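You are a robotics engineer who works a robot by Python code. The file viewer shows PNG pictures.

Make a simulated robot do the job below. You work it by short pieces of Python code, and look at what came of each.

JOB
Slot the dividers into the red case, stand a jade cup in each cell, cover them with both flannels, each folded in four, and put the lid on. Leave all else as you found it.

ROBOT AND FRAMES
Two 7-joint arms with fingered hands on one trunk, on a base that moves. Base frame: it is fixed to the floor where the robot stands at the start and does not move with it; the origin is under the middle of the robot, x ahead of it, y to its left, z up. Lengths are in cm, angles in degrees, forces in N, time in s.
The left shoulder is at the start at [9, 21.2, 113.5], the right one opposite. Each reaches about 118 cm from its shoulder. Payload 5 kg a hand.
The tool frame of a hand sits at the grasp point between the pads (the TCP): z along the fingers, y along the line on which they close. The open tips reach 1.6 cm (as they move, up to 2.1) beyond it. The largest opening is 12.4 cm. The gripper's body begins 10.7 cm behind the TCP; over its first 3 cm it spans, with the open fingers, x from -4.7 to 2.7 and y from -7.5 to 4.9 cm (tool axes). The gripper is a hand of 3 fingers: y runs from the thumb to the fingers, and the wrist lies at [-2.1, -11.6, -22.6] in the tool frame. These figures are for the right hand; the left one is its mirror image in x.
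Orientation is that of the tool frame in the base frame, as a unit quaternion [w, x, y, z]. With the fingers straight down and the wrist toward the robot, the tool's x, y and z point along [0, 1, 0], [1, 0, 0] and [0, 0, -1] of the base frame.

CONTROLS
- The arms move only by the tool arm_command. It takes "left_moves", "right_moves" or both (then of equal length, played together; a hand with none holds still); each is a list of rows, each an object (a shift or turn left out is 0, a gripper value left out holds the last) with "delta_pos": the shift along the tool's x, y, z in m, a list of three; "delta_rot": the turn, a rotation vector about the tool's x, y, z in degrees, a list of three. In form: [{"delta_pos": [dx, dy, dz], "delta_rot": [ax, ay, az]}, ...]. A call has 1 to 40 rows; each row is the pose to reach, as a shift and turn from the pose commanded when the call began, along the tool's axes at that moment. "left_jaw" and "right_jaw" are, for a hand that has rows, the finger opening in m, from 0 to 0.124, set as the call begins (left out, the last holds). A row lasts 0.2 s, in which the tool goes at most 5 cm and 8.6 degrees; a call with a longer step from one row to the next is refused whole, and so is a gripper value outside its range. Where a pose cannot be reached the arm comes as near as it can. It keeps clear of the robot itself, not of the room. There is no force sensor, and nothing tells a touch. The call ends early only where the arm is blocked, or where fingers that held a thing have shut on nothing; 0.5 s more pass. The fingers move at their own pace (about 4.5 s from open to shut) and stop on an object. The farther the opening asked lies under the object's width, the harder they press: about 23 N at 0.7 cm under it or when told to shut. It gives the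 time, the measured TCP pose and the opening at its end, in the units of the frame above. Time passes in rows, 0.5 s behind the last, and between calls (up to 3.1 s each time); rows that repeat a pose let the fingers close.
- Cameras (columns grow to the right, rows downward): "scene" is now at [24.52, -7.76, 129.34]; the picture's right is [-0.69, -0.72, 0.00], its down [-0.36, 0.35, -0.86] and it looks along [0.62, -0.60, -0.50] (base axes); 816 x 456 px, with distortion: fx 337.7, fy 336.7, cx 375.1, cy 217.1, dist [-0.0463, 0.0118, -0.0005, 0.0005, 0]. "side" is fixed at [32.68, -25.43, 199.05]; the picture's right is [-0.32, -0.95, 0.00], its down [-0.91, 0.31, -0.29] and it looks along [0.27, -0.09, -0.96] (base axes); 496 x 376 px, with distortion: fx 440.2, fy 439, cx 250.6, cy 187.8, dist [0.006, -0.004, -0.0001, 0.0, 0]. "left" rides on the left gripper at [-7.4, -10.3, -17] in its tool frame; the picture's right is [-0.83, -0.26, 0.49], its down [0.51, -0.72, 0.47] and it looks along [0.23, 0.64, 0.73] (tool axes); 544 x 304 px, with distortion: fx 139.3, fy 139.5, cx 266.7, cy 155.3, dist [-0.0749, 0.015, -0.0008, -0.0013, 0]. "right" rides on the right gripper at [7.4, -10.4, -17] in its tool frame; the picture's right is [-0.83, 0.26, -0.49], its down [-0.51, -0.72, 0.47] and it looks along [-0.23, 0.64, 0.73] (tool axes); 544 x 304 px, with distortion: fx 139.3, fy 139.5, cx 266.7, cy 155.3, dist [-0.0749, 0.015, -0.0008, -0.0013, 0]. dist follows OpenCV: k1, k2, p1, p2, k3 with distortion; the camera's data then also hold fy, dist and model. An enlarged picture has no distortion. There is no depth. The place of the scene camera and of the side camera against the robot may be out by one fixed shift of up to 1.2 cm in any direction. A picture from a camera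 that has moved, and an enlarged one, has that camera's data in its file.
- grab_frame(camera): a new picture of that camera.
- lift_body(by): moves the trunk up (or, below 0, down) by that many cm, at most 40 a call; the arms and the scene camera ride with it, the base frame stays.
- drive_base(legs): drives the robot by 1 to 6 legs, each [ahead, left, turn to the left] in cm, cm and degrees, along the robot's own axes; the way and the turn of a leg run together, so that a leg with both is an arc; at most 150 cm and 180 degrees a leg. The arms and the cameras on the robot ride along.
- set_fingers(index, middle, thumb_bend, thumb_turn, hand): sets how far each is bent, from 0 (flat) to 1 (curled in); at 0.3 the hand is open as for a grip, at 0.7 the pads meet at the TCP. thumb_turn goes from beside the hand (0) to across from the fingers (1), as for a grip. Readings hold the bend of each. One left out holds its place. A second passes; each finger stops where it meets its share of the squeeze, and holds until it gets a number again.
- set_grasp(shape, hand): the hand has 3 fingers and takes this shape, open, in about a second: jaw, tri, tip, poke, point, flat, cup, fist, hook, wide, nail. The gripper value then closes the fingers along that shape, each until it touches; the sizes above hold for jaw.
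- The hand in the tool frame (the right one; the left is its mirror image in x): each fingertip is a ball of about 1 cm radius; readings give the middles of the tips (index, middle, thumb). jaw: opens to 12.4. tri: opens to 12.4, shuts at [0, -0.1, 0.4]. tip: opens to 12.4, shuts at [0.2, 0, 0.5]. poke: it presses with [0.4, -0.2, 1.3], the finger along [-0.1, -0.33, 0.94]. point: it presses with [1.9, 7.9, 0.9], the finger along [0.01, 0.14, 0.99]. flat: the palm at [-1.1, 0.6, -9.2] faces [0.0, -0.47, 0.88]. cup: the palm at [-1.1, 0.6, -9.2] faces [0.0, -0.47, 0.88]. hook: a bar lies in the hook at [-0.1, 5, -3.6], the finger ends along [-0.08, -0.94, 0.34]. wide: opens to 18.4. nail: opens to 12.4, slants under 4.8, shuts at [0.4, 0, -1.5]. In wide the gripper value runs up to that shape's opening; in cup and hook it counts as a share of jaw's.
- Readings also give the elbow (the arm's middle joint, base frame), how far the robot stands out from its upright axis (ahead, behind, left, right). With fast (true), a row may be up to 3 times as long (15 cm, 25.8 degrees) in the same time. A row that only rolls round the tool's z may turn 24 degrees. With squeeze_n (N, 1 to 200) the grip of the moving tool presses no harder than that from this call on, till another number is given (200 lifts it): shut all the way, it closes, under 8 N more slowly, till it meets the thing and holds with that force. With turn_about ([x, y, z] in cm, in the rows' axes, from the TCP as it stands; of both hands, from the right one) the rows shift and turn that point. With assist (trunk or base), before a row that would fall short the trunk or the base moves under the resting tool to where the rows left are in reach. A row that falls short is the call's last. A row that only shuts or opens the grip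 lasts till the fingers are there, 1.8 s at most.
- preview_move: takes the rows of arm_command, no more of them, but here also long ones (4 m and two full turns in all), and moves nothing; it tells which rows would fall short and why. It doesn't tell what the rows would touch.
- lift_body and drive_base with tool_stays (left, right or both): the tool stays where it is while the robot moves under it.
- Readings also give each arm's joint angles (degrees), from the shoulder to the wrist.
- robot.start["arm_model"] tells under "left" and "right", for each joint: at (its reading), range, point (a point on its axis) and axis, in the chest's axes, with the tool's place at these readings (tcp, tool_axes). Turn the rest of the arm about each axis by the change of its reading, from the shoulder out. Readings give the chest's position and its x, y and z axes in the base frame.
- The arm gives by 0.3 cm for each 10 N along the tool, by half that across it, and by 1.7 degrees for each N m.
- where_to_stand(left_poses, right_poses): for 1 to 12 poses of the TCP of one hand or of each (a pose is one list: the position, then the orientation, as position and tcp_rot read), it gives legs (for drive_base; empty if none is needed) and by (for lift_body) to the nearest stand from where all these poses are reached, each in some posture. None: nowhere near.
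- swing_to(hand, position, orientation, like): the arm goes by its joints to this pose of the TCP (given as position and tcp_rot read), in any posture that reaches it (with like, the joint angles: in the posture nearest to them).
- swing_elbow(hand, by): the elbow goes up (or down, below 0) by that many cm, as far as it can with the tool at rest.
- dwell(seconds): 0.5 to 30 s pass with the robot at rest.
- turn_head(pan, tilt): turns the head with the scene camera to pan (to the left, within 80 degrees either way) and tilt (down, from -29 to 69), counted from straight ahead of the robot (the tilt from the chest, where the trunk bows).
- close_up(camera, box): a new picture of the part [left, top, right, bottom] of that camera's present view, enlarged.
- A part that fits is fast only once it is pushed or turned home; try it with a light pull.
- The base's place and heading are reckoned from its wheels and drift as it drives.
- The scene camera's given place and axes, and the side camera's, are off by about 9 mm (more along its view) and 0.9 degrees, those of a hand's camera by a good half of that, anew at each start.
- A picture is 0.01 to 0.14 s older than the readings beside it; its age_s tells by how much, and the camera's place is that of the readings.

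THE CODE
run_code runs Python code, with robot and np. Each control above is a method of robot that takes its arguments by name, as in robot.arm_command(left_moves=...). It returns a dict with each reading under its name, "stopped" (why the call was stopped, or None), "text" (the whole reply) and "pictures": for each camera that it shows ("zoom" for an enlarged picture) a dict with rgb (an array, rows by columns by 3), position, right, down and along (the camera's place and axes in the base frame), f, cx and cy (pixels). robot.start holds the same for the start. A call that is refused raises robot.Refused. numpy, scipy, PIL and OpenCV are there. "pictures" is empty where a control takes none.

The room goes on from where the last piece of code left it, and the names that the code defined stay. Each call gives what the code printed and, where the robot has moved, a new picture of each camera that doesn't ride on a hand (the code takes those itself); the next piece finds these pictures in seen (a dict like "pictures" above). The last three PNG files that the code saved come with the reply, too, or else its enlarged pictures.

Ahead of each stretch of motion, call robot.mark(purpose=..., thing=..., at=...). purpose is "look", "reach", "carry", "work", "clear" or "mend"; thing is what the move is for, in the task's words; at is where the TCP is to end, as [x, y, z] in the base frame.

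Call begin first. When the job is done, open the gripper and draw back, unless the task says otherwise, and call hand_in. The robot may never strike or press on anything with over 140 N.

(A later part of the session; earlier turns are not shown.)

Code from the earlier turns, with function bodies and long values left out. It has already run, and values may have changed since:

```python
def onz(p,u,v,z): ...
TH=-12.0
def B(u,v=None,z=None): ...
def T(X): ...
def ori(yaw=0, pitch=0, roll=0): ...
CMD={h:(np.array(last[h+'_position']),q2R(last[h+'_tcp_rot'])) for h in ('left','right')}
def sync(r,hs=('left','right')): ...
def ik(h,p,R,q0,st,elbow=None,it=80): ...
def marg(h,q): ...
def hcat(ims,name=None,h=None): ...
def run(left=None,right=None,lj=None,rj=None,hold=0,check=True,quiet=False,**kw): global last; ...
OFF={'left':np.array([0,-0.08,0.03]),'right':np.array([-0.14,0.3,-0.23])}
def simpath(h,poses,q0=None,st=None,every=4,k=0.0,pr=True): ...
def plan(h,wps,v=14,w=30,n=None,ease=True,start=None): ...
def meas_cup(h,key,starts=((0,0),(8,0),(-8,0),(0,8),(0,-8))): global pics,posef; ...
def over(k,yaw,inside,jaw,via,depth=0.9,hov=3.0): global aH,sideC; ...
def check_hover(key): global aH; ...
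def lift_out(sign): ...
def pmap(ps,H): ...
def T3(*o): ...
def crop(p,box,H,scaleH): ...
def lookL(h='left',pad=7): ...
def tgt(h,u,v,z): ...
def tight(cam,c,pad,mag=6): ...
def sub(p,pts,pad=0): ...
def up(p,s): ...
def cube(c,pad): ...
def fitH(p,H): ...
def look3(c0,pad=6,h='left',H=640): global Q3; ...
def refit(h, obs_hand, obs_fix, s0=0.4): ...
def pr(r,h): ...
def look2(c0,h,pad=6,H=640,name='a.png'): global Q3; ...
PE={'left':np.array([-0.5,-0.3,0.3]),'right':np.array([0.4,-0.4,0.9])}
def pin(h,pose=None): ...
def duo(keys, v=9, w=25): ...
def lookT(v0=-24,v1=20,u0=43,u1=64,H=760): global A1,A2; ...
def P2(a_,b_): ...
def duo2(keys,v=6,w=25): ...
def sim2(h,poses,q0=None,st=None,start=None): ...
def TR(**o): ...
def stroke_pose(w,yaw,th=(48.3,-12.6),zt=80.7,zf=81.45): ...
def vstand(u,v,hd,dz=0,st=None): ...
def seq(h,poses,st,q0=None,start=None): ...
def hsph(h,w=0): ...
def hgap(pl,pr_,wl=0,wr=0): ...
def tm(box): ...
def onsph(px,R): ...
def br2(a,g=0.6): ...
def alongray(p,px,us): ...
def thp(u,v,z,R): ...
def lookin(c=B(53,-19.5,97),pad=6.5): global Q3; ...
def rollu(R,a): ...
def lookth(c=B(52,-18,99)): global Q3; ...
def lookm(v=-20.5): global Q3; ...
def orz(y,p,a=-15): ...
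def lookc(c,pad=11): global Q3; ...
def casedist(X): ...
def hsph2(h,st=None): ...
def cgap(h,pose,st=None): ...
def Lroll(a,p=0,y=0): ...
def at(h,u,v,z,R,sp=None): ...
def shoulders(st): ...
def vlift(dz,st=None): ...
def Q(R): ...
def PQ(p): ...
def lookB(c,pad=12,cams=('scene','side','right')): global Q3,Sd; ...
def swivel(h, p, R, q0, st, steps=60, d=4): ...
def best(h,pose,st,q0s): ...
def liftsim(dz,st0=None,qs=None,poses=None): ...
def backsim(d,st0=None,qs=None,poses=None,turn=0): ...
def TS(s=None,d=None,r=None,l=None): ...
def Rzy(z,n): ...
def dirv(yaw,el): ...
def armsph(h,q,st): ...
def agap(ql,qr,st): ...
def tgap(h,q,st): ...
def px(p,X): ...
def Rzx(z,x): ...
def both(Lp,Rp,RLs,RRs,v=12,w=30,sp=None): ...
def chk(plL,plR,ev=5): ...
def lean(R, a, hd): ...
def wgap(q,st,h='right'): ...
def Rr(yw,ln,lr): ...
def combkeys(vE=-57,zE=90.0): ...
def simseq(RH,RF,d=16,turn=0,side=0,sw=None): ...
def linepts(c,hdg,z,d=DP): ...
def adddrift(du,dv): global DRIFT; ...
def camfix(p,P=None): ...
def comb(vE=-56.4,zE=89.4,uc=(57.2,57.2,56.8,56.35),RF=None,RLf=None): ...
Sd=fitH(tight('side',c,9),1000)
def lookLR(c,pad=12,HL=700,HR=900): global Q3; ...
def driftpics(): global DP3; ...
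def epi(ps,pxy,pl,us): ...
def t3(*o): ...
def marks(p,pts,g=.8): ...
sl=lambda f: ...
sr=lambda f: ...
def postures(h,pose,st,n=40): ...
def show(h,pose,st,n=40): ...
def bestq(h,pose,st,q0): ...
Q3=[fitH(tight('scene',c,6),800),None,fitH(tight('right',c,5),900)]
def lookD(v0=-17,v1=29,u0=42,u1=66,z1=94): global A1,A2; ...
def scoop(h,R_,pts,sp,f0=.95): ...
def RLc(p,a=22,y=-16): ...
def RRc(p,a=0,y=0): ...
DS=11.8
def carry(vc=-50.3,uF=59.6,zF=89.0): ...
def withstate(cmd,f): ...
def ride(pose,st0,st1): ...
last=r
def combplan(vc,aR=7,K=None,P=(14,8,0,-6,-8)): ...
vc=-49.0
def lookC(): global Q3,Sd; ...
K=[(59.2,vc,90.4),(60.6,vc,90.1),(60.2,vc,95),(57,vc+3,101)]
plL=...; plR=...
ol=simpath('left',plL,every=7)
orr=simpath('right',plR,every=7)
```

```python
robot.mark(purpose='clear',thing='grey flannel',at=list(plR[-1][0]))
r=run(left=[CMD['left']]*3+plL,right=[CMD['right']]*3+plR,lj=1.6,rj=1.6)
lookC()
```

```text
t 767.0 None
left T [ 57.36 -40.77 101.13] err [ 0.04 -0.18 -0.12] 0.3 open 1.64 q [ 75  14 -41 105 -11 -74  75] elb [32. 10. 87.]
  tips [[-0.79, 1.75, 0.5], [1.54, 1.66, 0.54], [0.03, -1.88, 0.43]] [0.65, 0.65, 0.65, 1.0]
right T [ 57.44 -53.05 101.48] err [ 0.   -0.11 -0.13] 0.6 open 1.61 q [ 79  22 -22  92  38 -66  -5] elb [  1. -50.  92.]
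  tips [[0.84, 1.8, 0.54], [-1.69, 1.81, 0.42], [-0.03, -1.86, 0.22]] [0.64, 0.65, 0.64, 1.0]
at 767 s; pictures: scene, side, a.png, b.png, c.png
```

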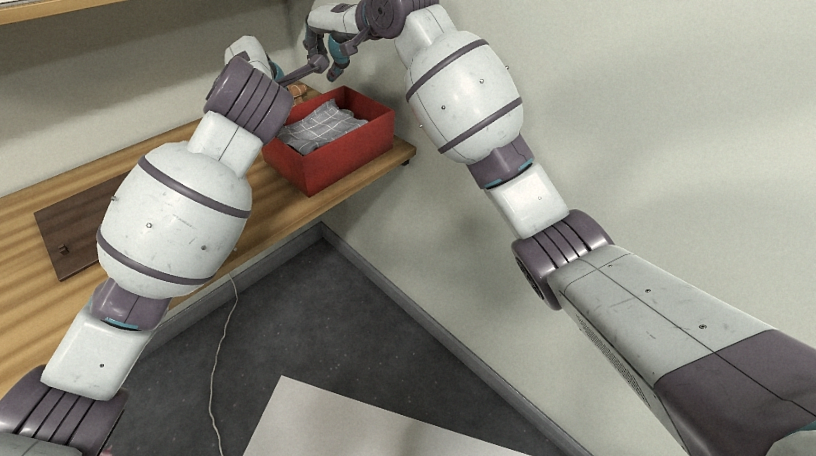

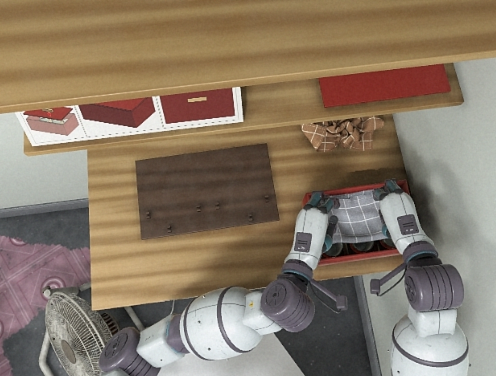

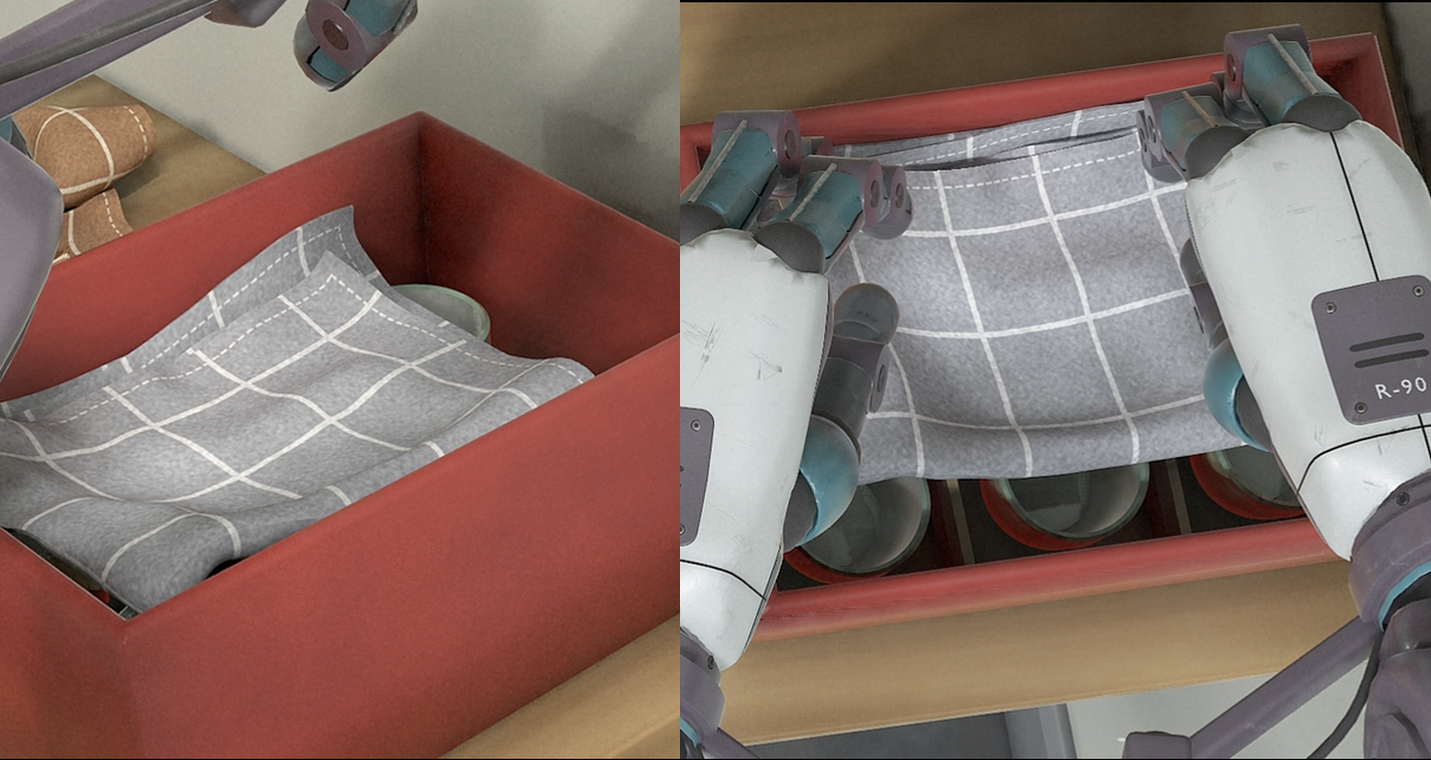

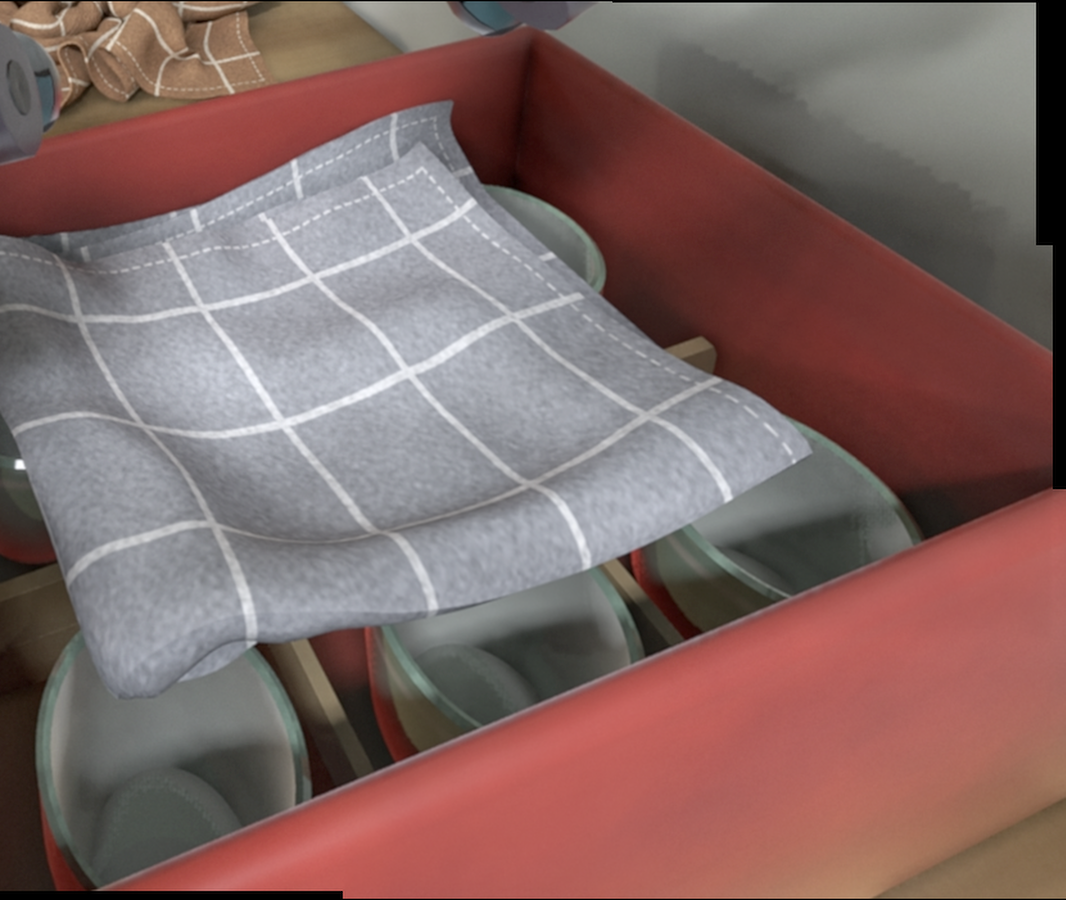

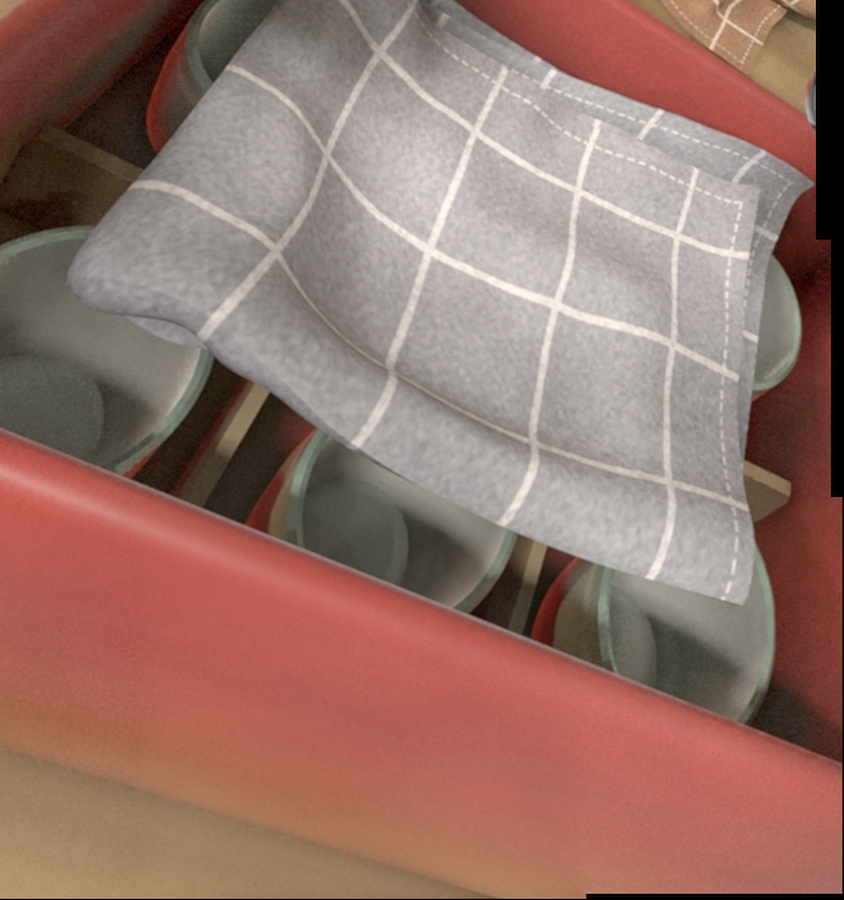

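```python
for nm,l,rr in (('L6 edge',(250,641),(202,336)),('L7 edge',(433,611),(355,446)),('L8 edge',(585,568),(504,523)),('L9 edge',(728,498),(652,577)),('cornerR front',(812,452),(745,602)),('top corner',(421,144),(757,186)),('long corner',(452,102),(812,185)),('L7 far',(166,244),(504,69)),('L8 far',(264,214),(598,122)),('L6H',(212,524),(277,248)),('L7H2',(284,424),(430,251)),('L9H2',(512,317),(674,345)),('fold H3',(70,580),(134,186)),('fold H2',(15,430),(229,69)),('L6H1',(81,318),(378,52))):
    print(nm,TR(l=l,r=rr))
print('div end',TR(l=(712,342),r=(790,486)))
```

```text
L6 edge (array([ 51.9, -43.2,  88.1]), [0.06, 0.06])
L7 edge (array([ 51.4, -47.3,  87.8]), [0.01, 0.01])
L8 edge (array([ 51.6, -51.6,  86.8]), [0.03, 0.03])
L9 edge (array([ 51.6, -55.7,  87.2]), [0.01, 0.01])
cornerR front (array([ 51.8, -58.6,  87.4]), [0.04, 0.04])
top corner (array([ 63.4, -56.3,  88.5]), [0.07, 0.07])
long corner (array([ 64.7, -58.6,  88.8]), [0.04, 0.04])
L7 far (array([ 63. , -46.3,  87.5]), [0.07, 0.07])
L8 far (array([ 63.5, -50.2,  87.2]), [0.05, 0.05])
L6H (array([ 54.1, -43.4,  88.4]), [0.05, 0.05])
L7H2 (array([ 56.9, -47.1,  86.6]), [0.04, 0.04])
L9H2 (array([ 57.8, -55.3,  86.6]), [0.03, 0.03])
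fold H3 (array([ 54.4, -40. ,  87.6]), [0.04, 0.04])
fold H2 (array([ 58.3, -39.8,  87.5]), [0.01, 0.01])
L6H1 (array([ 61.2, -42.7,  87.5]), [0.04, 0.04])
div end (array([ 56.3, -61.3,  85.3]), [0.09, 0.09])
at 767 s; pictures: none, as the robot has not moved
```

```python
print('divL',TR(l=(285,643),r=(252,387)),'divR',TR(l=(606,563),r=(538,545)))
# front cups' rims
for nm,pts in (('cupL',[(38,750),(305,790),(70,650),(270,680),(60,860)]),('cupM',[(385,632),(640,650),(430,705),(615,600),(470,730)]),('cupR',[(680,535),(915,540),(850,460),(740,585)])):
    P_=np.array([T(onz(camfix(Q3[1]),*p,86.25))[:2] for p in pts]); A_=np.c_[2*P_,np.ones(len(P_))]; s=np.linalg.lstsq(A_,(P_**2).sum(1),rcond=None)[0]; print(nm,s[:2].round(1),np.sqrt(s[2]+s[0]**2+s[1]**2).round(2))
c=B(84,-52,82)
BR=[fitH(tight('side',c,13),900),fitH(tight('left',c,13),900),fitH(tight('right',c,13),900)]
for p,n in zip(BR,'abc'): hcat([br2(p['rgb'],.8)[:,:1900]],n+'.png')
```

```text
divL (array([ 53.4, -45.1,  84.3]), [0.07, 0.07]) divR (array([ 52.6, -53.7,  84.4]), [0.01, 0.01])
cupL [ 51.4 -41.1] 2.72
cupM [ 51.6 -49.4] 2.73
cupR [ 51.8 -57.4] 2.81
at 767 s; pictures: a.png, b.png, c.png
```

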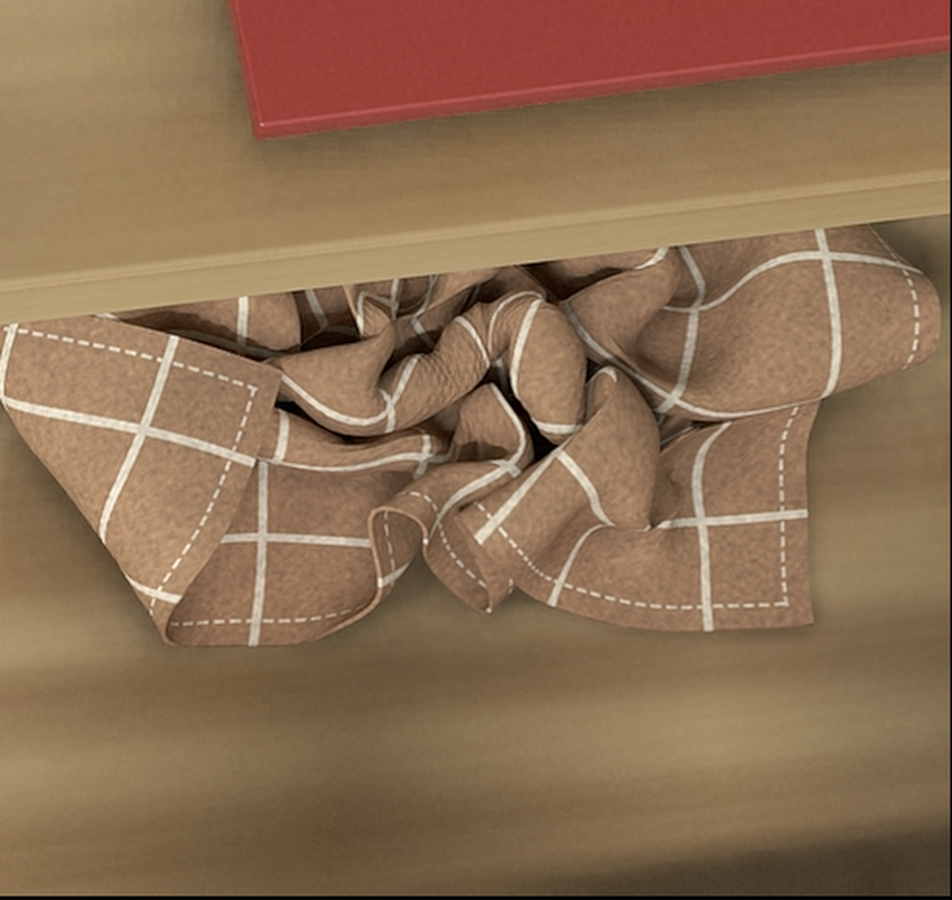

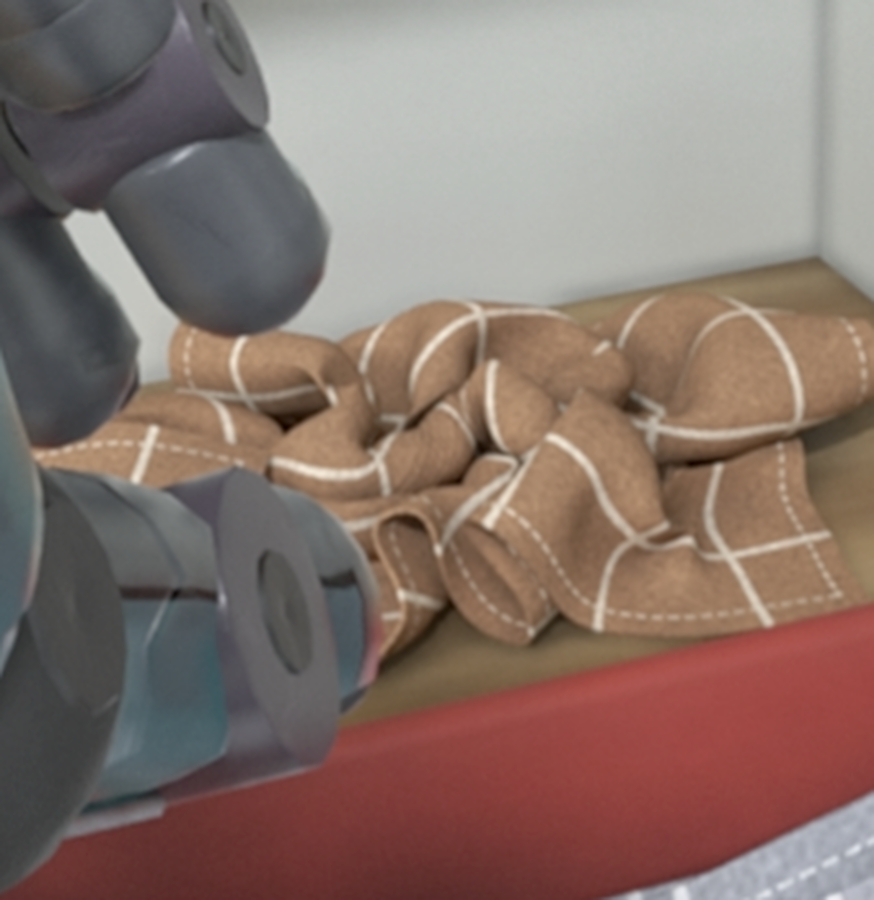

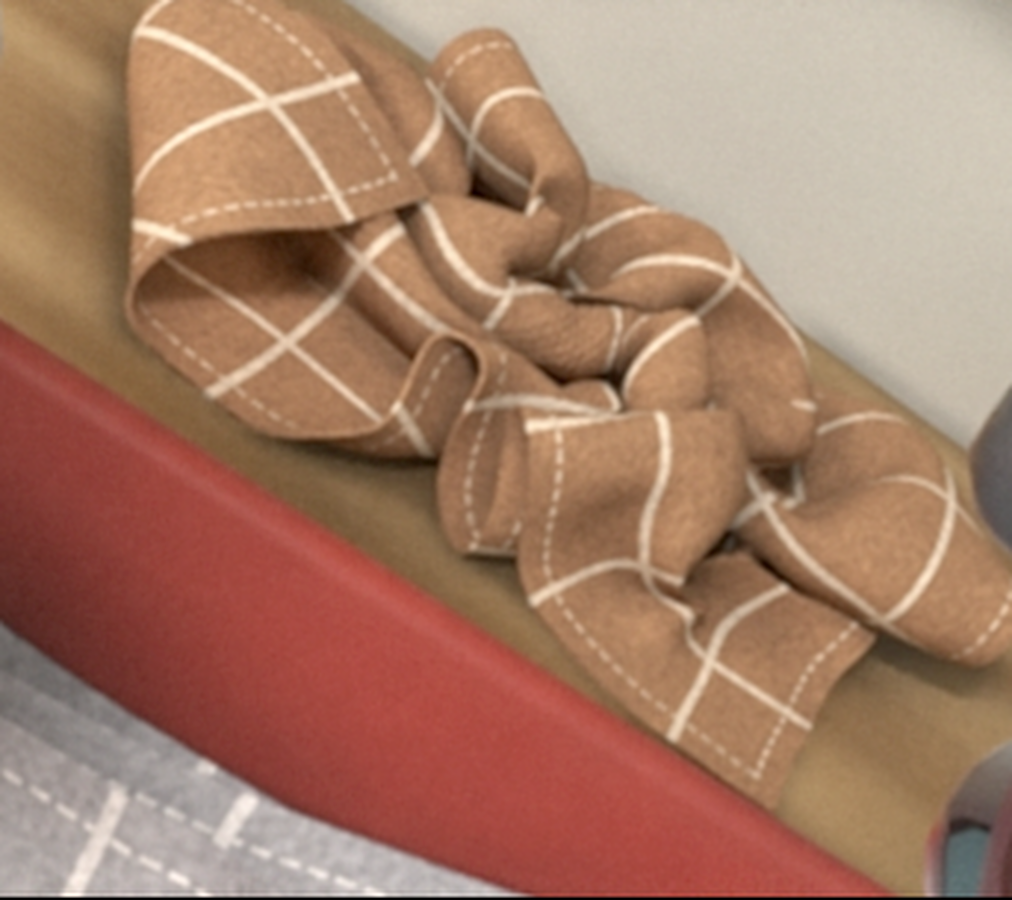

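```python
for nm,s,rr,l in (('corner',(281,362),(428,197),None),('hem',(254,387),(393,177),None),('L1 long edge',(253,462),(350,220),None),('H1 short edge',(174,338),(357,77),(153,428)),('cross',(145,430),(272,103),None),('L2 long edge',(178,600),(188,241),None),('under x',(262,538),(289,343),None),('under x2',(263,462),(362,257),None),('bump line L',(281,375),(426,205),(272,463)),('bump x',(390,415),(512,290),(381,466)),('ridge',(430,457),(445,335),None),('loop top',(400,510),(455,340),(405,514)),('c1 x',(702,521),(712,663),(728,556)),('c1 hem',(786,603),(755,776),(838,594))):
    o=[(p,x) for p,x in ((BR[0],s),(BR[2],rr),(BR[1],l)) if x is not None]; print(nm,t3(*o))
x,y,h0=last['robot x, y, heading']; print(T(np.array([x,y,0.])),h0-TH,shoulders(last),last['stands out'])
```

```text
corner (array([ 86.3, -47. ,  83.1]), [0.05, 0.05])
hem (array([ 85.6, -46.1,  83.5]), [0.07, 0.07])
L1 long edge (array([ 83.7, -45.8,  83.2]), [0.05, 0.05])
H1 short edge (array([ 86.9, -44.2,  84. ]), [0.07, 0.15, 0.17])
cross (array([ 84.6, -43.2,  83.8]), [0.05, 0.05])
L2 long edge (array([ 80.4, -43.4,  82.8]), [0.06, 0.06])
under x (array([ 82.7, -46.4,  80.5]), [0.03, 0.03])
under x2 (array([ 84. , -46.4,  82.3]), [0.08, 0.08])
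bump line L (array([ 86.1, -47. ,  82.8]), [0.03, 0.17, 0.18])
bump x (array([ 84.5, -49.5,  83.2]), [0.03, 0.26, 0.26])
ridge (array([ 83.4, -49.6,  82.6]), [0.83, 0.83])
loop top (array([ 81.9, -49.1,  83.3]), [0.17, 0.3, 0.2])
c1 x (array([ 81.9, -57.7,  80.1]), [0.01, 0.13, 0.13])
c1 hem (array([ 79.4, -59.3,  80.2]), [0.02, 0.11, 0.11])
[-19.96   4.25   0.  ] -27.9 (array([ -3. ,  18.7, 118.8]), array([-22.8, -18.7, 118.8])) [100.0, 28.0, 38.0, 46.0]
at 767 s; pictures: none, as the robot has not moved
```

```python
def boxd(X,lo,hi): return np.linalg.norm(np.maximum(np.maximum(np.array(lo)-X,X-np.array(hi)),0),axis=1)
def envgap(h,q,st):
    a=armsph(h,q,st); X=T(a[:,:3]+OFF[h]); r_=a[:,3]; o={}
    for nm,lo,hi in (('case',(47.1,-63.1,80),(65.1,-36.6,91)),('sh1',(74.25,-70,115.1),(97,22,117.4)),('lid',(76.1,-65,117),(94,-38.4,121)),('sh2',(66,-70,148),(97,40,151)),('wall',(-200,-90,0),(200,-68.3,300)),('back',(96,-90,0),(120,200,300))):
        d=boxd(X,lo,hi)-r_; o[nm]=(round(float(d.min()),1),int(d.argmin()))
    return o
for yw,p_,ln in ((60,12,0),(55,15,5),(48,18,5),(60,15,10)):
  R_=lean(ori(yw,p_),ln,180) if ln else ori(yw,p_)
  for (su,sv,hd) in ((0,0,-12),(4,-3,-15),(8,-4,-15)):
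    st=vstand(su,sv,hd); pose=at('right',83.5,-44.5,82.5,R_)
    q,e,a,P=ik('right',*pose,[95,20,-50,50,50,-50,-20],st)
    if e>.3: print(yw,p_,ln,(su,sv,hd),'no',round(e,1)); continue
    S_=swivel('right',*pose,q,st); sc=lambda s:min(min(v[0] for v in envgap('right',s[0],st).values()),marg('right',s[0])/3)
    b=max(S_,key=sc); print(yw,p_,ln,(su,sv,hd),b[0].round().astype(int),T(b[1][3]).round(),T(b[1][5]).round(),{k:v for k,v in envgap('right',b[0],st).items() if v[0]<9})
```

```text
60 12 0 (0, 0, -12) [ 104  -12   77   56  -25 -107 -108] [ 49. -26. 105.] [ 78. -60. 103.] {'case': (3.9, 5), 'sh1': (5.0, 6), 'lid': (7.5, 6), 'wall': (2.6, 13), 'back': (7.6, 15)}
60 12 0 (4, -3, -15) [  99  -20   71   67  -21 -112 -108] [ 51. -25. 103.] [ 78. -60. 103.] {'case': (2.7, 5), 'sh1': (5.5, 6), 'lid': (8.0, 6), 'wall': (2.6, 13), 'back': (7.6, 15)}
60 12 0 (8, -4, -15) [ 81  38 -41  76  95 -72 -56] [ 34. -62.  96.] [ 78. -60. 103.] {'case': (-0.6, 4), 'sh1': (6.1, 13), 'lid': (8.0, 13), 'wall': (-0.4, 5), 'back': (7.6, 15)}
55 15 5 (0, 0, -12) [ 101  -14   78   63  -17 -107 -109] [ 49. -24. 104.] [ 74. -61. 101.] {'case': (2.3, 5), 'sh1': (7.6, 6), 'wall': (2.3, 13), 'back': (8.3, 15)}
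55 15 5 (4, -3, -15) [  96  -21   69   73  -11 -111 -107] [ 51. -23. 100.] [ 74. -61. 101.] {'case': (0.8, 5), 'sh1': (7.8, 13), 'wall': (2.3, 13), 'back': (8.3, 15)}
55 15 5 (8, -4, -15) [ 78  42 -41  82  97 -61 -56] [ 30. -64.  95.] [ 74. -61. 101.] {'case': (-1.7, 4), 'sh1': (7.8, 13), 'wall': (-1.4, 2), 'back': (8.3, 15)}
48 18 5 (0, 0, -12) [ 100  -16   78   68  -13 -104 -106] [ 49. -22. 103.] [ 72. -60. 100.] {'case': (1.2, 8), 'wall': (2.7, 13), 'back': (8.4, 15)}
48 18 5 (4, -3, -15) [  94  -23   70   77   -7 -109 -103] [ 50. -22. 100.] [ 72. -60. 100.] {'case': (-0.2, 5), 'wall': (2.7, 13), 'back': (8.4, 15)}
48 18 5 (8, -4, -15) [ 74  44 -40  86  95 -54 -51] [ 28. -64.  94.] [ 72. -60. 100.] {'case': (-2.5, 5), 'wall': (-2.0, 2), 'back': (8.4, 15)}
60 15 10 (0, 0, -12) [ 100  -13   75   63  -13 -109 -114] [ 49. -25. 103.] [ 74. -61. 100.] {'case': (1.4, 8), 'sh1': (8.4, 6), 'wall': (1.7, 13), 'back': (8.8, 17)}
60 15 10 (4, -3, -15) [  97  -21   72   73  -11 -113 -114] [ 51. -23. 101.] [ 74. -61. 100.] {'case': (0.7, 5), 'sh1': (8.4, 13), 'wall': (1.7, 13), 'back': (8.8, 17)}
60 15 10 (8, -4, -15) [ 77  42 -41  81 101 -61 -65] [ 30. -64.  95.] [ 74. -61. 100.] {'case': (-2.0, 4), 'sh1': (8.4, 13), 'wall': (-1.7, 5), 'back': (8.8, 17)}
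at 767 s; pictures: none, as the robot has not moved
```

```python
for yw,p_ in ((55,12),):
  R_=ori(yw,p_)
  for (su,sv,hd) in ((-3,1,-12),(-6,2,-12),(-6,2,-5),(-9,2,-12),(-6,0,-20)):
    st=vstand(su,sv,hd); pose=at('right',83.5,-44.5,82.5,R_)
    q,e,a,P=ik('right',*pose,[95,20,-30,40,60,-60,-30],st)
    print((su,sv,hd),shoulders(st)[1],round(e,1))
    if e>.3: continue
    S_=swivel('right',*pose,q,st); S_.sort(key=lambda s:s[0][2])
    for b in S_[::5]:
        if -100<b[0][2]<25: print('    ',b[0].round().astype(int),T(b[1][3]).round(),{k:v for k,v in envgap('right',b[0],st).items() if v[0]<6})
```

```text
(-3, 1, -12) [  0.5 -21.9 118.8] 0.0
     [111  38 -93  50 138 -56 -75] [ 33. -56. 112.] {'case': (5.2, 8), 'wall': (2.5, 5)}
     [105  38 -79  50 126 -60 -71] [ 33. -56. 109.] {'case': (5.2, 8), 'wall': (2.7, 5)}
     [ 99  37 -65  50 114 -64 -68] [ 32. -55. 105.] {'case': (3.9, 5), 'wall': (3.1, 5)}
     [ 94  34 -51  50 102 -69 -66] [ 33. -54. 102.] {'case': (2.5, 5), 'wall': (3.2, 13)}
     [ 90  30 -37  50  90 -75 -66] [ 33. -51.  99.] {'case': (1.2, 5), 'wall': (3.2, 13)}
     [ 87  25 -23  50  78 -81 -66] [ 34. -49.  97.] {'case': (-0.0, 4), 'wall': (3.2, 13)}
     [ 85  20  -9  50  66 -87 -68] [ 35. -45.  95.] {'case': (-1.0, 4), 'wall': (3.2, 13)}
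     [ 85  14   3  50  53 -92 -71] [ 37. -42.  94.] {'case': (-1.5, 4), 'wall': (3.2, 13)}
     [ 86   8  16  50  40 -97 -76] [ 39. -38.  95.] {'case': (-1.5, 4), 'wall': (3.2, 13)}
(-6, 2, -12) [ -2.5 -20.9 118.8] 0.0
     [109  32 -88  38 136 -62 -78] [ 34. -51. 111.] {'case': (5.2, 8), 'wall': (3.2, 13)}
     [105  31 -74  38 123 -65 -75] [ 33. -51. 108.] {'case': (5.0, 6), 'wall': (3.2, 13)}
     [101  30 -60  38 110 -69 -73] [ 33. -50. 106.] {'case': (4.1, 5), 'wall': (3.2, 13)}
     [ 97  27 -46  38  98 -73 -72] [ 34. -49. 104.] {'case': (3.1, 5), 'wall': (3.2, 13)}
     [ 94  24 -31  38  85 -78 -72] [ 34. -47. 102.] {'case': (2.3, 5), 'wall': (3.2, 13)}
     [ 92  20 -18  38  72 -82 -73] [ 35. -45. 100.] {'case': (1.6, 5), 'wall': (3.2, 13)}
     [ 92  16  -4  38  59 -86 -75] [ 36. -42.  99.] {'case': (1.2, 5), 'wall': (3.2, 13)}
     [ 92  12  10  38  46 -90 -78] [ 37. -40.  99.] {'case': (1.1, 5), 'wall': (3.2, 13)}
     [ 93   7  23  38  32 -93 -82] [ 38. -37. 100.] {'case': (1.3, 5), 'wall': (3.2, 13)}
(-6, 2, -5) [  0.3 -20.3 118.8] 0.0
     [110  45 -91  47 139 -58 -77] [ 33. -54. 112.] {'case': (5.2, 8), 'wall': (3.2, 13)}
     [104  44 -77  47 127 -61 -73] [ 33. -54. 109.] {'case': (5.2, 8), 'wall': (3.2, 13)}
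     [ 98  43 -62  47 115 -65 -71] [ 33. -53. 106.] {'case': (4.2, 5), 'wall': (3.2, 13)}
     [ 93  40 -48  47 104 -70 -69] [ 33. -52. 103.] {'case': (2.9, 5), 'wall': (3.2, 13)}
     [ 89  36 -34  47  92 -75 -68] [ 33. -50. 100.] {'case': (1.7, 5), 'wall': (3.2, 13)}
     [ 86  32 -20  47  80 -81 -68] [ 34. -47.  98.] {'case': (0.7, 5), 'wall': (3.2, 13)}
     [ 85  26  -6  47  67 -86 -70] [ 35. -44.  97.] {'case': (-0.3, 4), 'wall': (3.2, 13)}
     [ 85  21   7  47  54 -91 -73] [ 37. -41.  96.] {'case': (-0.8, 4), 'wall': (3.2, 13)}
     [ 86  16  20  47  41 -96 -77] [ 39. -38.  96.] {'case': (-0.8, 4), 'wall': (3.2, 13)}
(-9, 2, -12) [ -5.5 -20.9 118.8] 0.0
     [111  21 -97  17 148 -69 -87] [ 36. -44. 111.] {'case': (5.2, 8), 'wall': (3.2, 13)}
     [109  21 -83  17 134 -70 -85] [ 36. -44. 110.] {'case': (5.2, 8), 'wall': (3.2, 13)}
     [108  21 -69  17 120 -72 -84] [ 36. -44. 109.] {'case': (5.2, 8), 'wall': (3.2, 13)}
     [106  20 -54  17 106 -74 -83] [ 36. -43. 109.] {'case': (5.2, 8), 'wall': (3.2, 13)}
     [104  18 -40  17  92 -76 -83] [ 36. -43. 108.] {'case': (5.1, 6), 'wall': (3.2, 13)}
     [103  17 -26  17  78 -78 -83] [ 36. -42. 108.] {'case': (4.9, 6), 'wall': (3.2, 13)}
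     [102  15 -12  17  65 -80 -83] [ 36. -42. 108.] {'case': (4.8, 6), 'wall': (3.2, 13)}
     [102  13   2  17  51 -82 -85] [ 37. -41. 107.] {'case': (4.8, 6), 'wall': (3.2, 13)}
     [103  11  16  17  37 -83 -86] [ 37. -40. 107.] {'case': (4.8, 6), 'wall': (3.2, 13)}
(-6, 0, -20) [ -5.7 -23.1 118.8] 0.0
     [110  16 -88  25 135 -65 -81] [ 34. -48. 110.] {'case': (5.2, 8), 'wall': (3.2, 13)}
     [107  16 -74  25 122 -68 -79] [ 34. -48. 109.] {'case': (5.2, 8), 'wall': (3.2, 13)}
     [105  15 -60  25 108 -71 -78] [ 34. -47. 107.] {'case': (4.8, 5), 'wall': (3.2, 13)}
     [102  13 -46  25  94 -74 -77] [ 34. -46. 106.] {'case': (4.2, 5), 'wall': (3.2, 13)}
     [100  11 -32  25  81 -77 -77] [ 35. -45. 105.] {'case': (3.8, 5), 'wall': (3.2, 13)}
     [ 99   8 -18  25  67 -80 -78] [ 35. -44. 104.] {'case': (3.4, 5), 'wall': (3.2, 13)}
     [ 98   5  -4  25  54 -83 -80] [ 36. -42. 104.] {'case': (3.3, 5), 'wall': (3.2, 13)}
     [ 99   2  10  25  40 -85 -82] [ 36. -41. 104.] {'case': (3.3, 5), 'wall': (3.2, 13)}
     [100  -1  24  25  26 -87 -85] [ 37. -39. 104.] {'case': (3.5, 5), 'wall': (3.2, 13)}
at 767 s; pictures: none, as the robot has not moved
```

```python
def basepose(st): x,y,h0=st['robot x, y, heading']; b=T(np.array([x,y,0.])); return b[0],b[1],h0-TH
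def bodypt(a,l,z,st=None):
    u,v,hd=basepose(st or last); c,s=np.cos(np.radians(hd)),np.sin(np.radians(hd)); return (u+a*c-l*s,v+a*s+l*c,z)
def arcst(leg,k=1,st=None):
    st=st or last; u,v,hd=basepose(st); p=np.array([u,v]); n=40
    for i in range(n):
        a=np.radians(hd+leg[2]*k*(i+.5)/n); p=p+k/n*np.array([leg[0]*np.cos(a)-leg[1]*np.sin(a),leg[0]*np.sin(a)+leg[1]*np.cos(a)])
    return vstand(p[0],p[1],hd+leg[2]*k,st=st)
PE['left']=np.array([-0.45,-0.25,0.2]); PE['right']=np.array([0.45,-0.3,0.2])
hd=basepose(last)[2]
RLW=Rzy(dirv(hd-26,-15),np.r_[dirv(hd+68,0)[:2],.25])
pL=plan('left',[at('left',*bodypt(70,22,101),RLW)],v=15,w=35)
pR=plan('right',[at('right',53,-53.5,96.5,ori(2,40))],v=7,w=20)
N=max(len(pL),len(pR)); pL+=pL[-1:]*(N-len(pL)); pR+=pR[-1:]*(N-len(pR))
ol=simpath('left',pL,every=6);orr=simpath('right',pR,every=6); print(min(agap(a[0],b[0],last) for a,b in zip(ol,orr)))
leg=[14.5,0,13]
for k in (0,.33,.66,1):
    st=arcst(leg,k); print(np.round(basepose(st),1),pin('right',ride(pR[-1],last,st)).round(0),{a:b for a,b in envgap('right',orr[-1][0],st).items() if b[0]<10},pin('left',ride(pL[-1],last,st)).round(0),{a:b for a,b in envgap('left',ol[-1][0],st).items() if b[0]<10},tgap('left',ol[-1][0],st),tgap('right',orr[-1][0],st))
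```

```text
5 [ 55. -28. 101.] [ 59  21 -31 122 -16 -71  89] m 22 e 0.0 elb [26. 21. 80.] wr [ 35. -13. 107.]
   11 [ 53. -11. 101.] [ 38  26 -14 136 -19 -63 107] m 8 e 0.0 elb [14. 33. 76.] wr [ 31.   1. 103.]
   13 [ 52.  -9. 101.] [ 35  26 -11 137 -19 -61 110] m 7 e 0.0 elb [12. 34. 76.] wr [ 30.   3. 102.]
   5 [ 54. -55.  97.] [ 66  25 -14  96  50 -49 -13] m 48 e 0.0 elb [ -7. -49.  85.] wr [ 30. -58. 107.]
   11 [ 53. -55.  97.] [ 66  25 -14  96  51 -48 -14] m 48 e 0.0 elb [ -7. -49.  85.] wr [ 30. -58. 107.]
   13 [ 53. -55.  97.] [ 66  25 -14  96  51 -48 -14] m 48 e 0.0 elb [ -7. -49.  85.] wr [ 30. -58. 107.]
(2.8, (8, 8))
[-20.    4.3 -27.9] [ 53. -53.  96.] {'case': (2.8, 18), 'wall': (4.9, 13)} [ 52.  -9. 101.] {} 15.6 13.7
[-15.7   2.2 -23.6] [ 62. -50.  96.] {'case': (2.8, 18), 'wall': (6.8, 13)} [ 57.  -6. 101.] {} 12.7 13.7
[-11.2   0.4 -19.3] [ 70. -46.  96.] {'case': (4.0, 18), 'sh1': (9.7, 10), 'wall': (8.4, 5)} [ 62.  -2. 101.] {} 9.9 13.1
[ -6.5  -1.  -14.9] [ 78. -41.  96.] {'case': (1.5, 6), 'sh1': (5.3, 10), 'lid': (7.7, 10)} [ 67.   2. 101.] {} 7.3 8.9
at 767 s; pictures: none, as the robot has not moved
```

```python
pL=plan('left',[at('left',*bodypt(73,22,101),RLW)],v=15,w=35)
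pR=plan('right',[at('right',53,-53,98,ori(2,38))],v=5,w=15)
robot.mark(purpose='reach',thing='brown flannel',at=list(B(84,-44.6,84.5)))
r=run(left=pL,right=pR,lj=3.8,rj=3.0)
r=robot.drive_base(legs=[leg]); last=r; sync(r,['left','right']); print(r['stopped'],np.round(basepose(r),1),pin('left'),pin('right'))
driftpics()
c=B(84,-46,82.5)
BR=[fitH(tight('scene',c,8),900),fitH(tight('left',c,8),900),fitH(tight('right',c,7),900)]
hcat([br2(BR[2]['rgb'],.8)[:,:1900]],'c.png');hcat([br2(BR[1]['rgb'],.8)[:,:1900]],'b.png')
```

```text
t 770.0 None
left T [ 55.14 -10.85 100.53] err [ 0.04 -0.23 -0.11] 0.1 open 3.72 q [ 38  25 -12 133 -18 -60 109] elb [14. 32. 76.]
  tips [[-0.89, 2.8, 0.49], [1.49, 3.02, 0.56], [-0.02, -3.06, 0.37]] [0.58, 0.58, 0.58, 1.0]
right T [ 53.39 -54.69  98.52] err [-0.   -0.17 -0.12] 0.2 open 2.89 q [ 68  25 -14  96  49 -52 -11] elb [ -6. -50.  86.]
  tips [[0.9, 2.41, 0.47], [-1.61, 2.4, 0.51], [-0.13, -2.64, 0.3]] [0.6, 0.61, 0.6, 1.0]
None [ -6.6  -1.2 -14.9] [ 69.56   1.32 100.96] [ 77.34 -40.43  97.92]
[359. 174.] [400. 271.] [362. 388.]
at 772 s; pictures: scene, side, a.png, c.png, b.png
```

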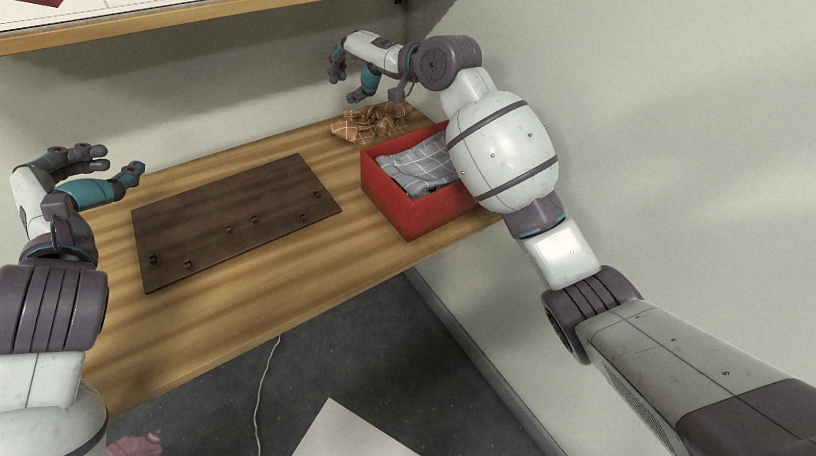

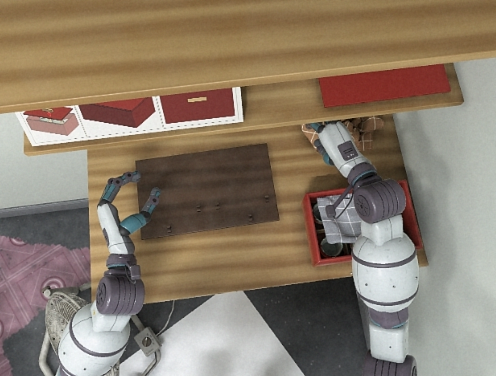

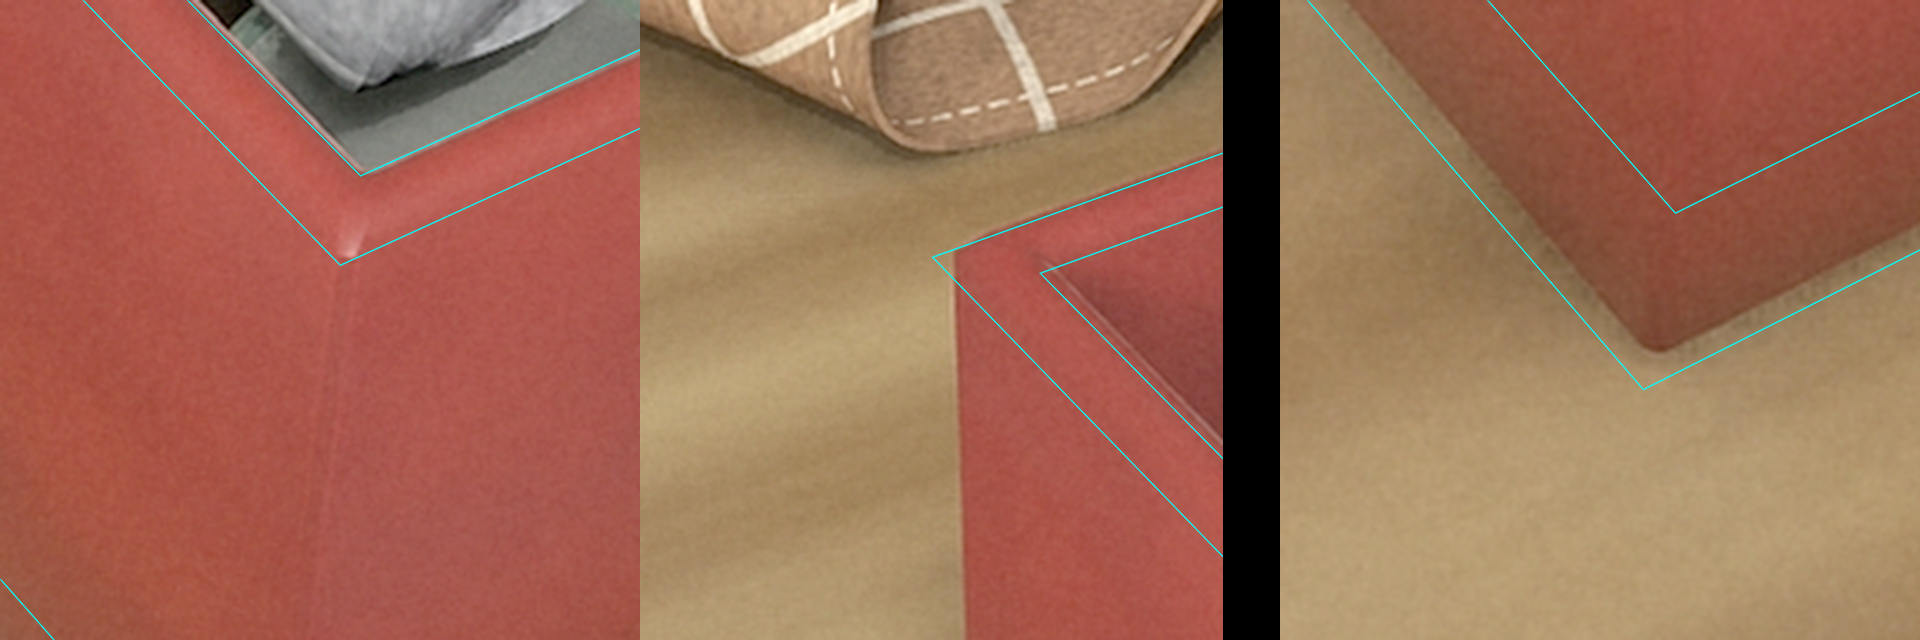

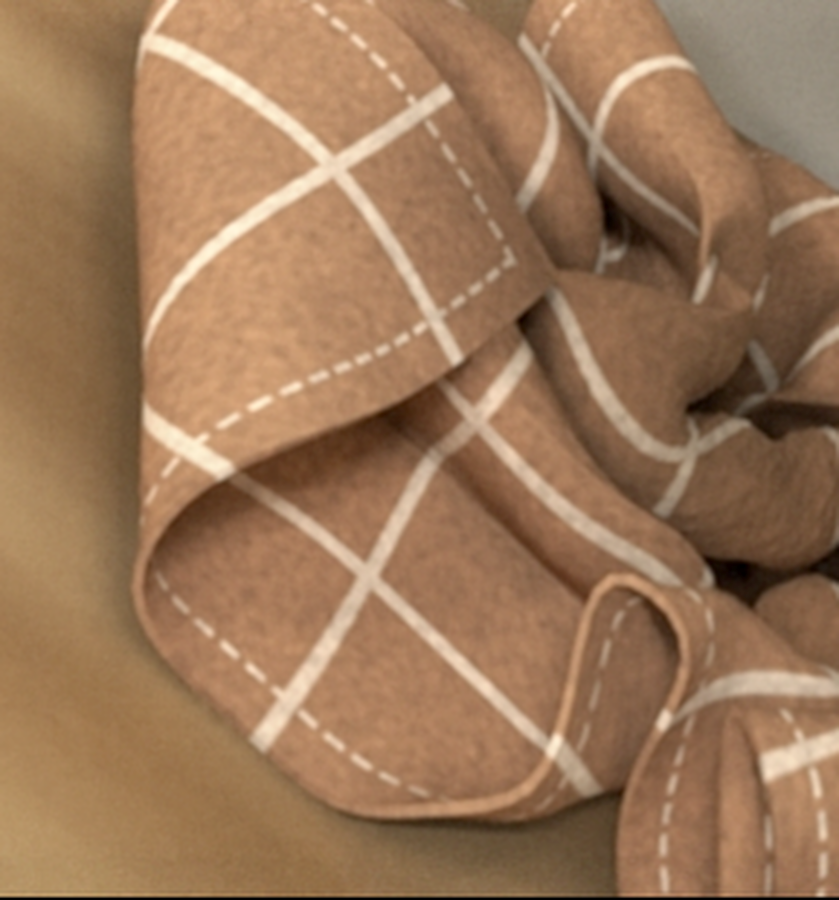

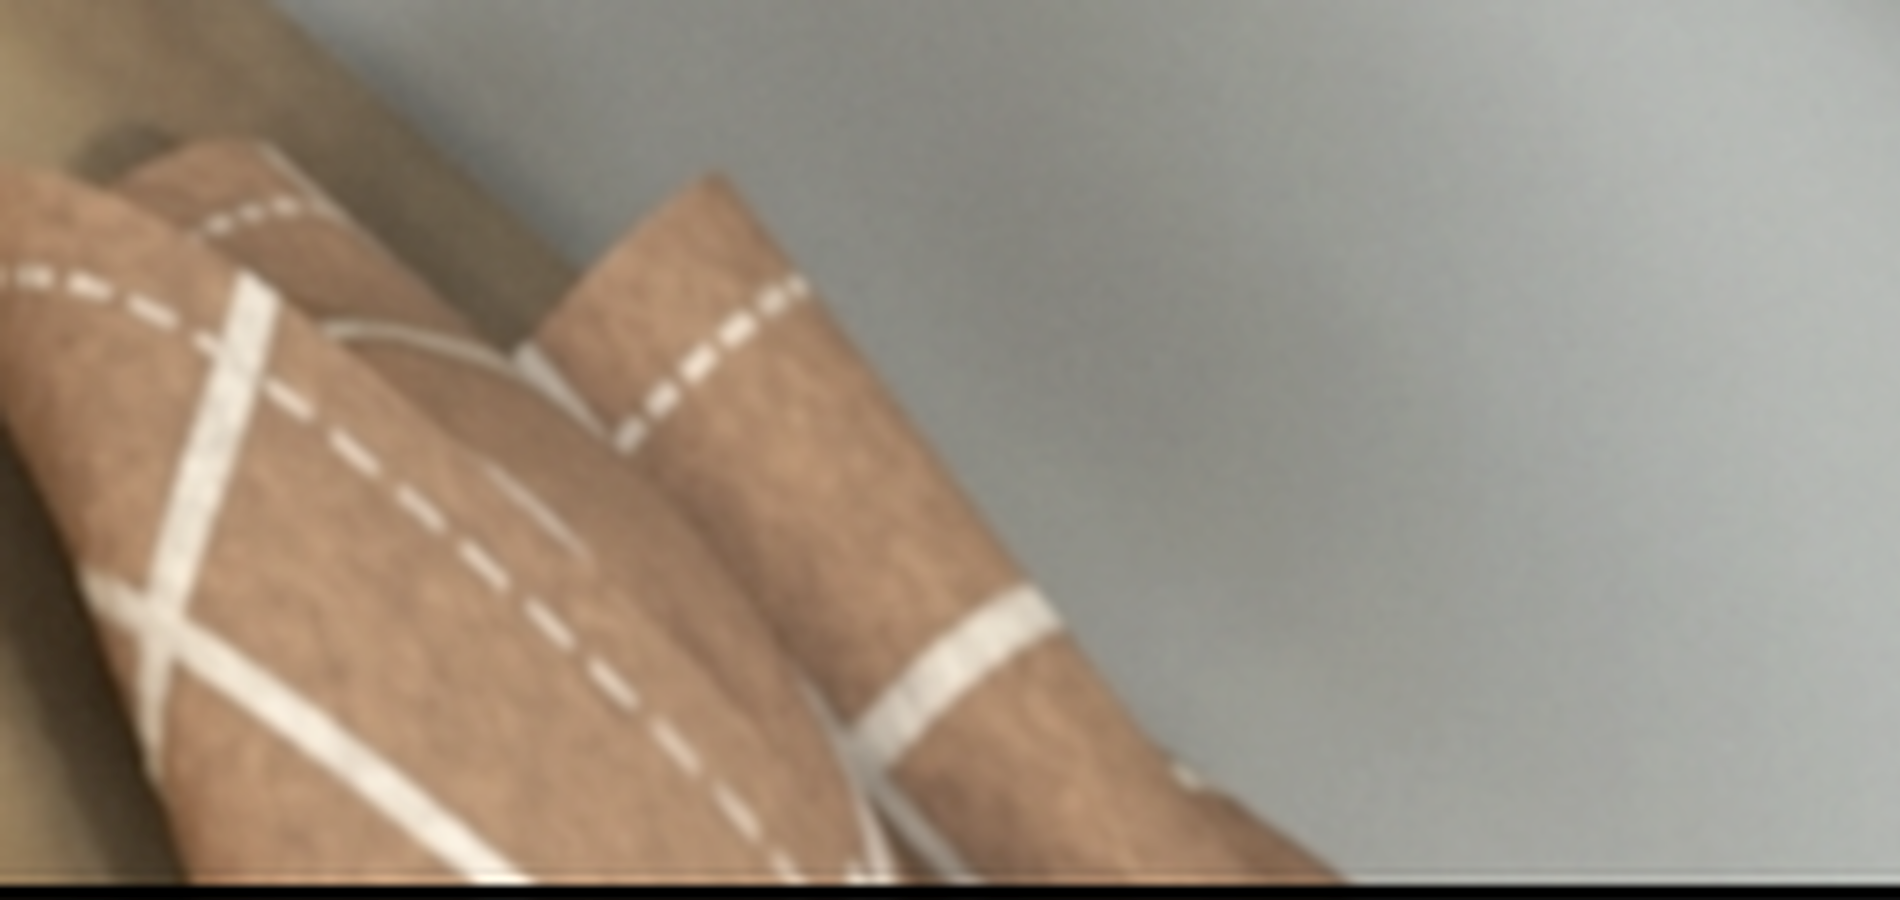

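```python
hcat([br2(BR[0]['rgb'],.8)[:,:1900]],'a.png'); print(BR[0]['rgb'].shape)
im=marks(BR[2],[B(*x) for x in ((86.3,-47,83.1),(83.7,-45.8,83.2),(84.6,-43.2,83.8),(80.4,-43.4,82.8),(82.7,-46.4,80.5),(84,-46.4,82.3),(81.9,-49.1,83.3))]); hcat([im],'c.png')
```

```text
(900, 775, 3)
at 772 s; pictures: a.png, c.png
```

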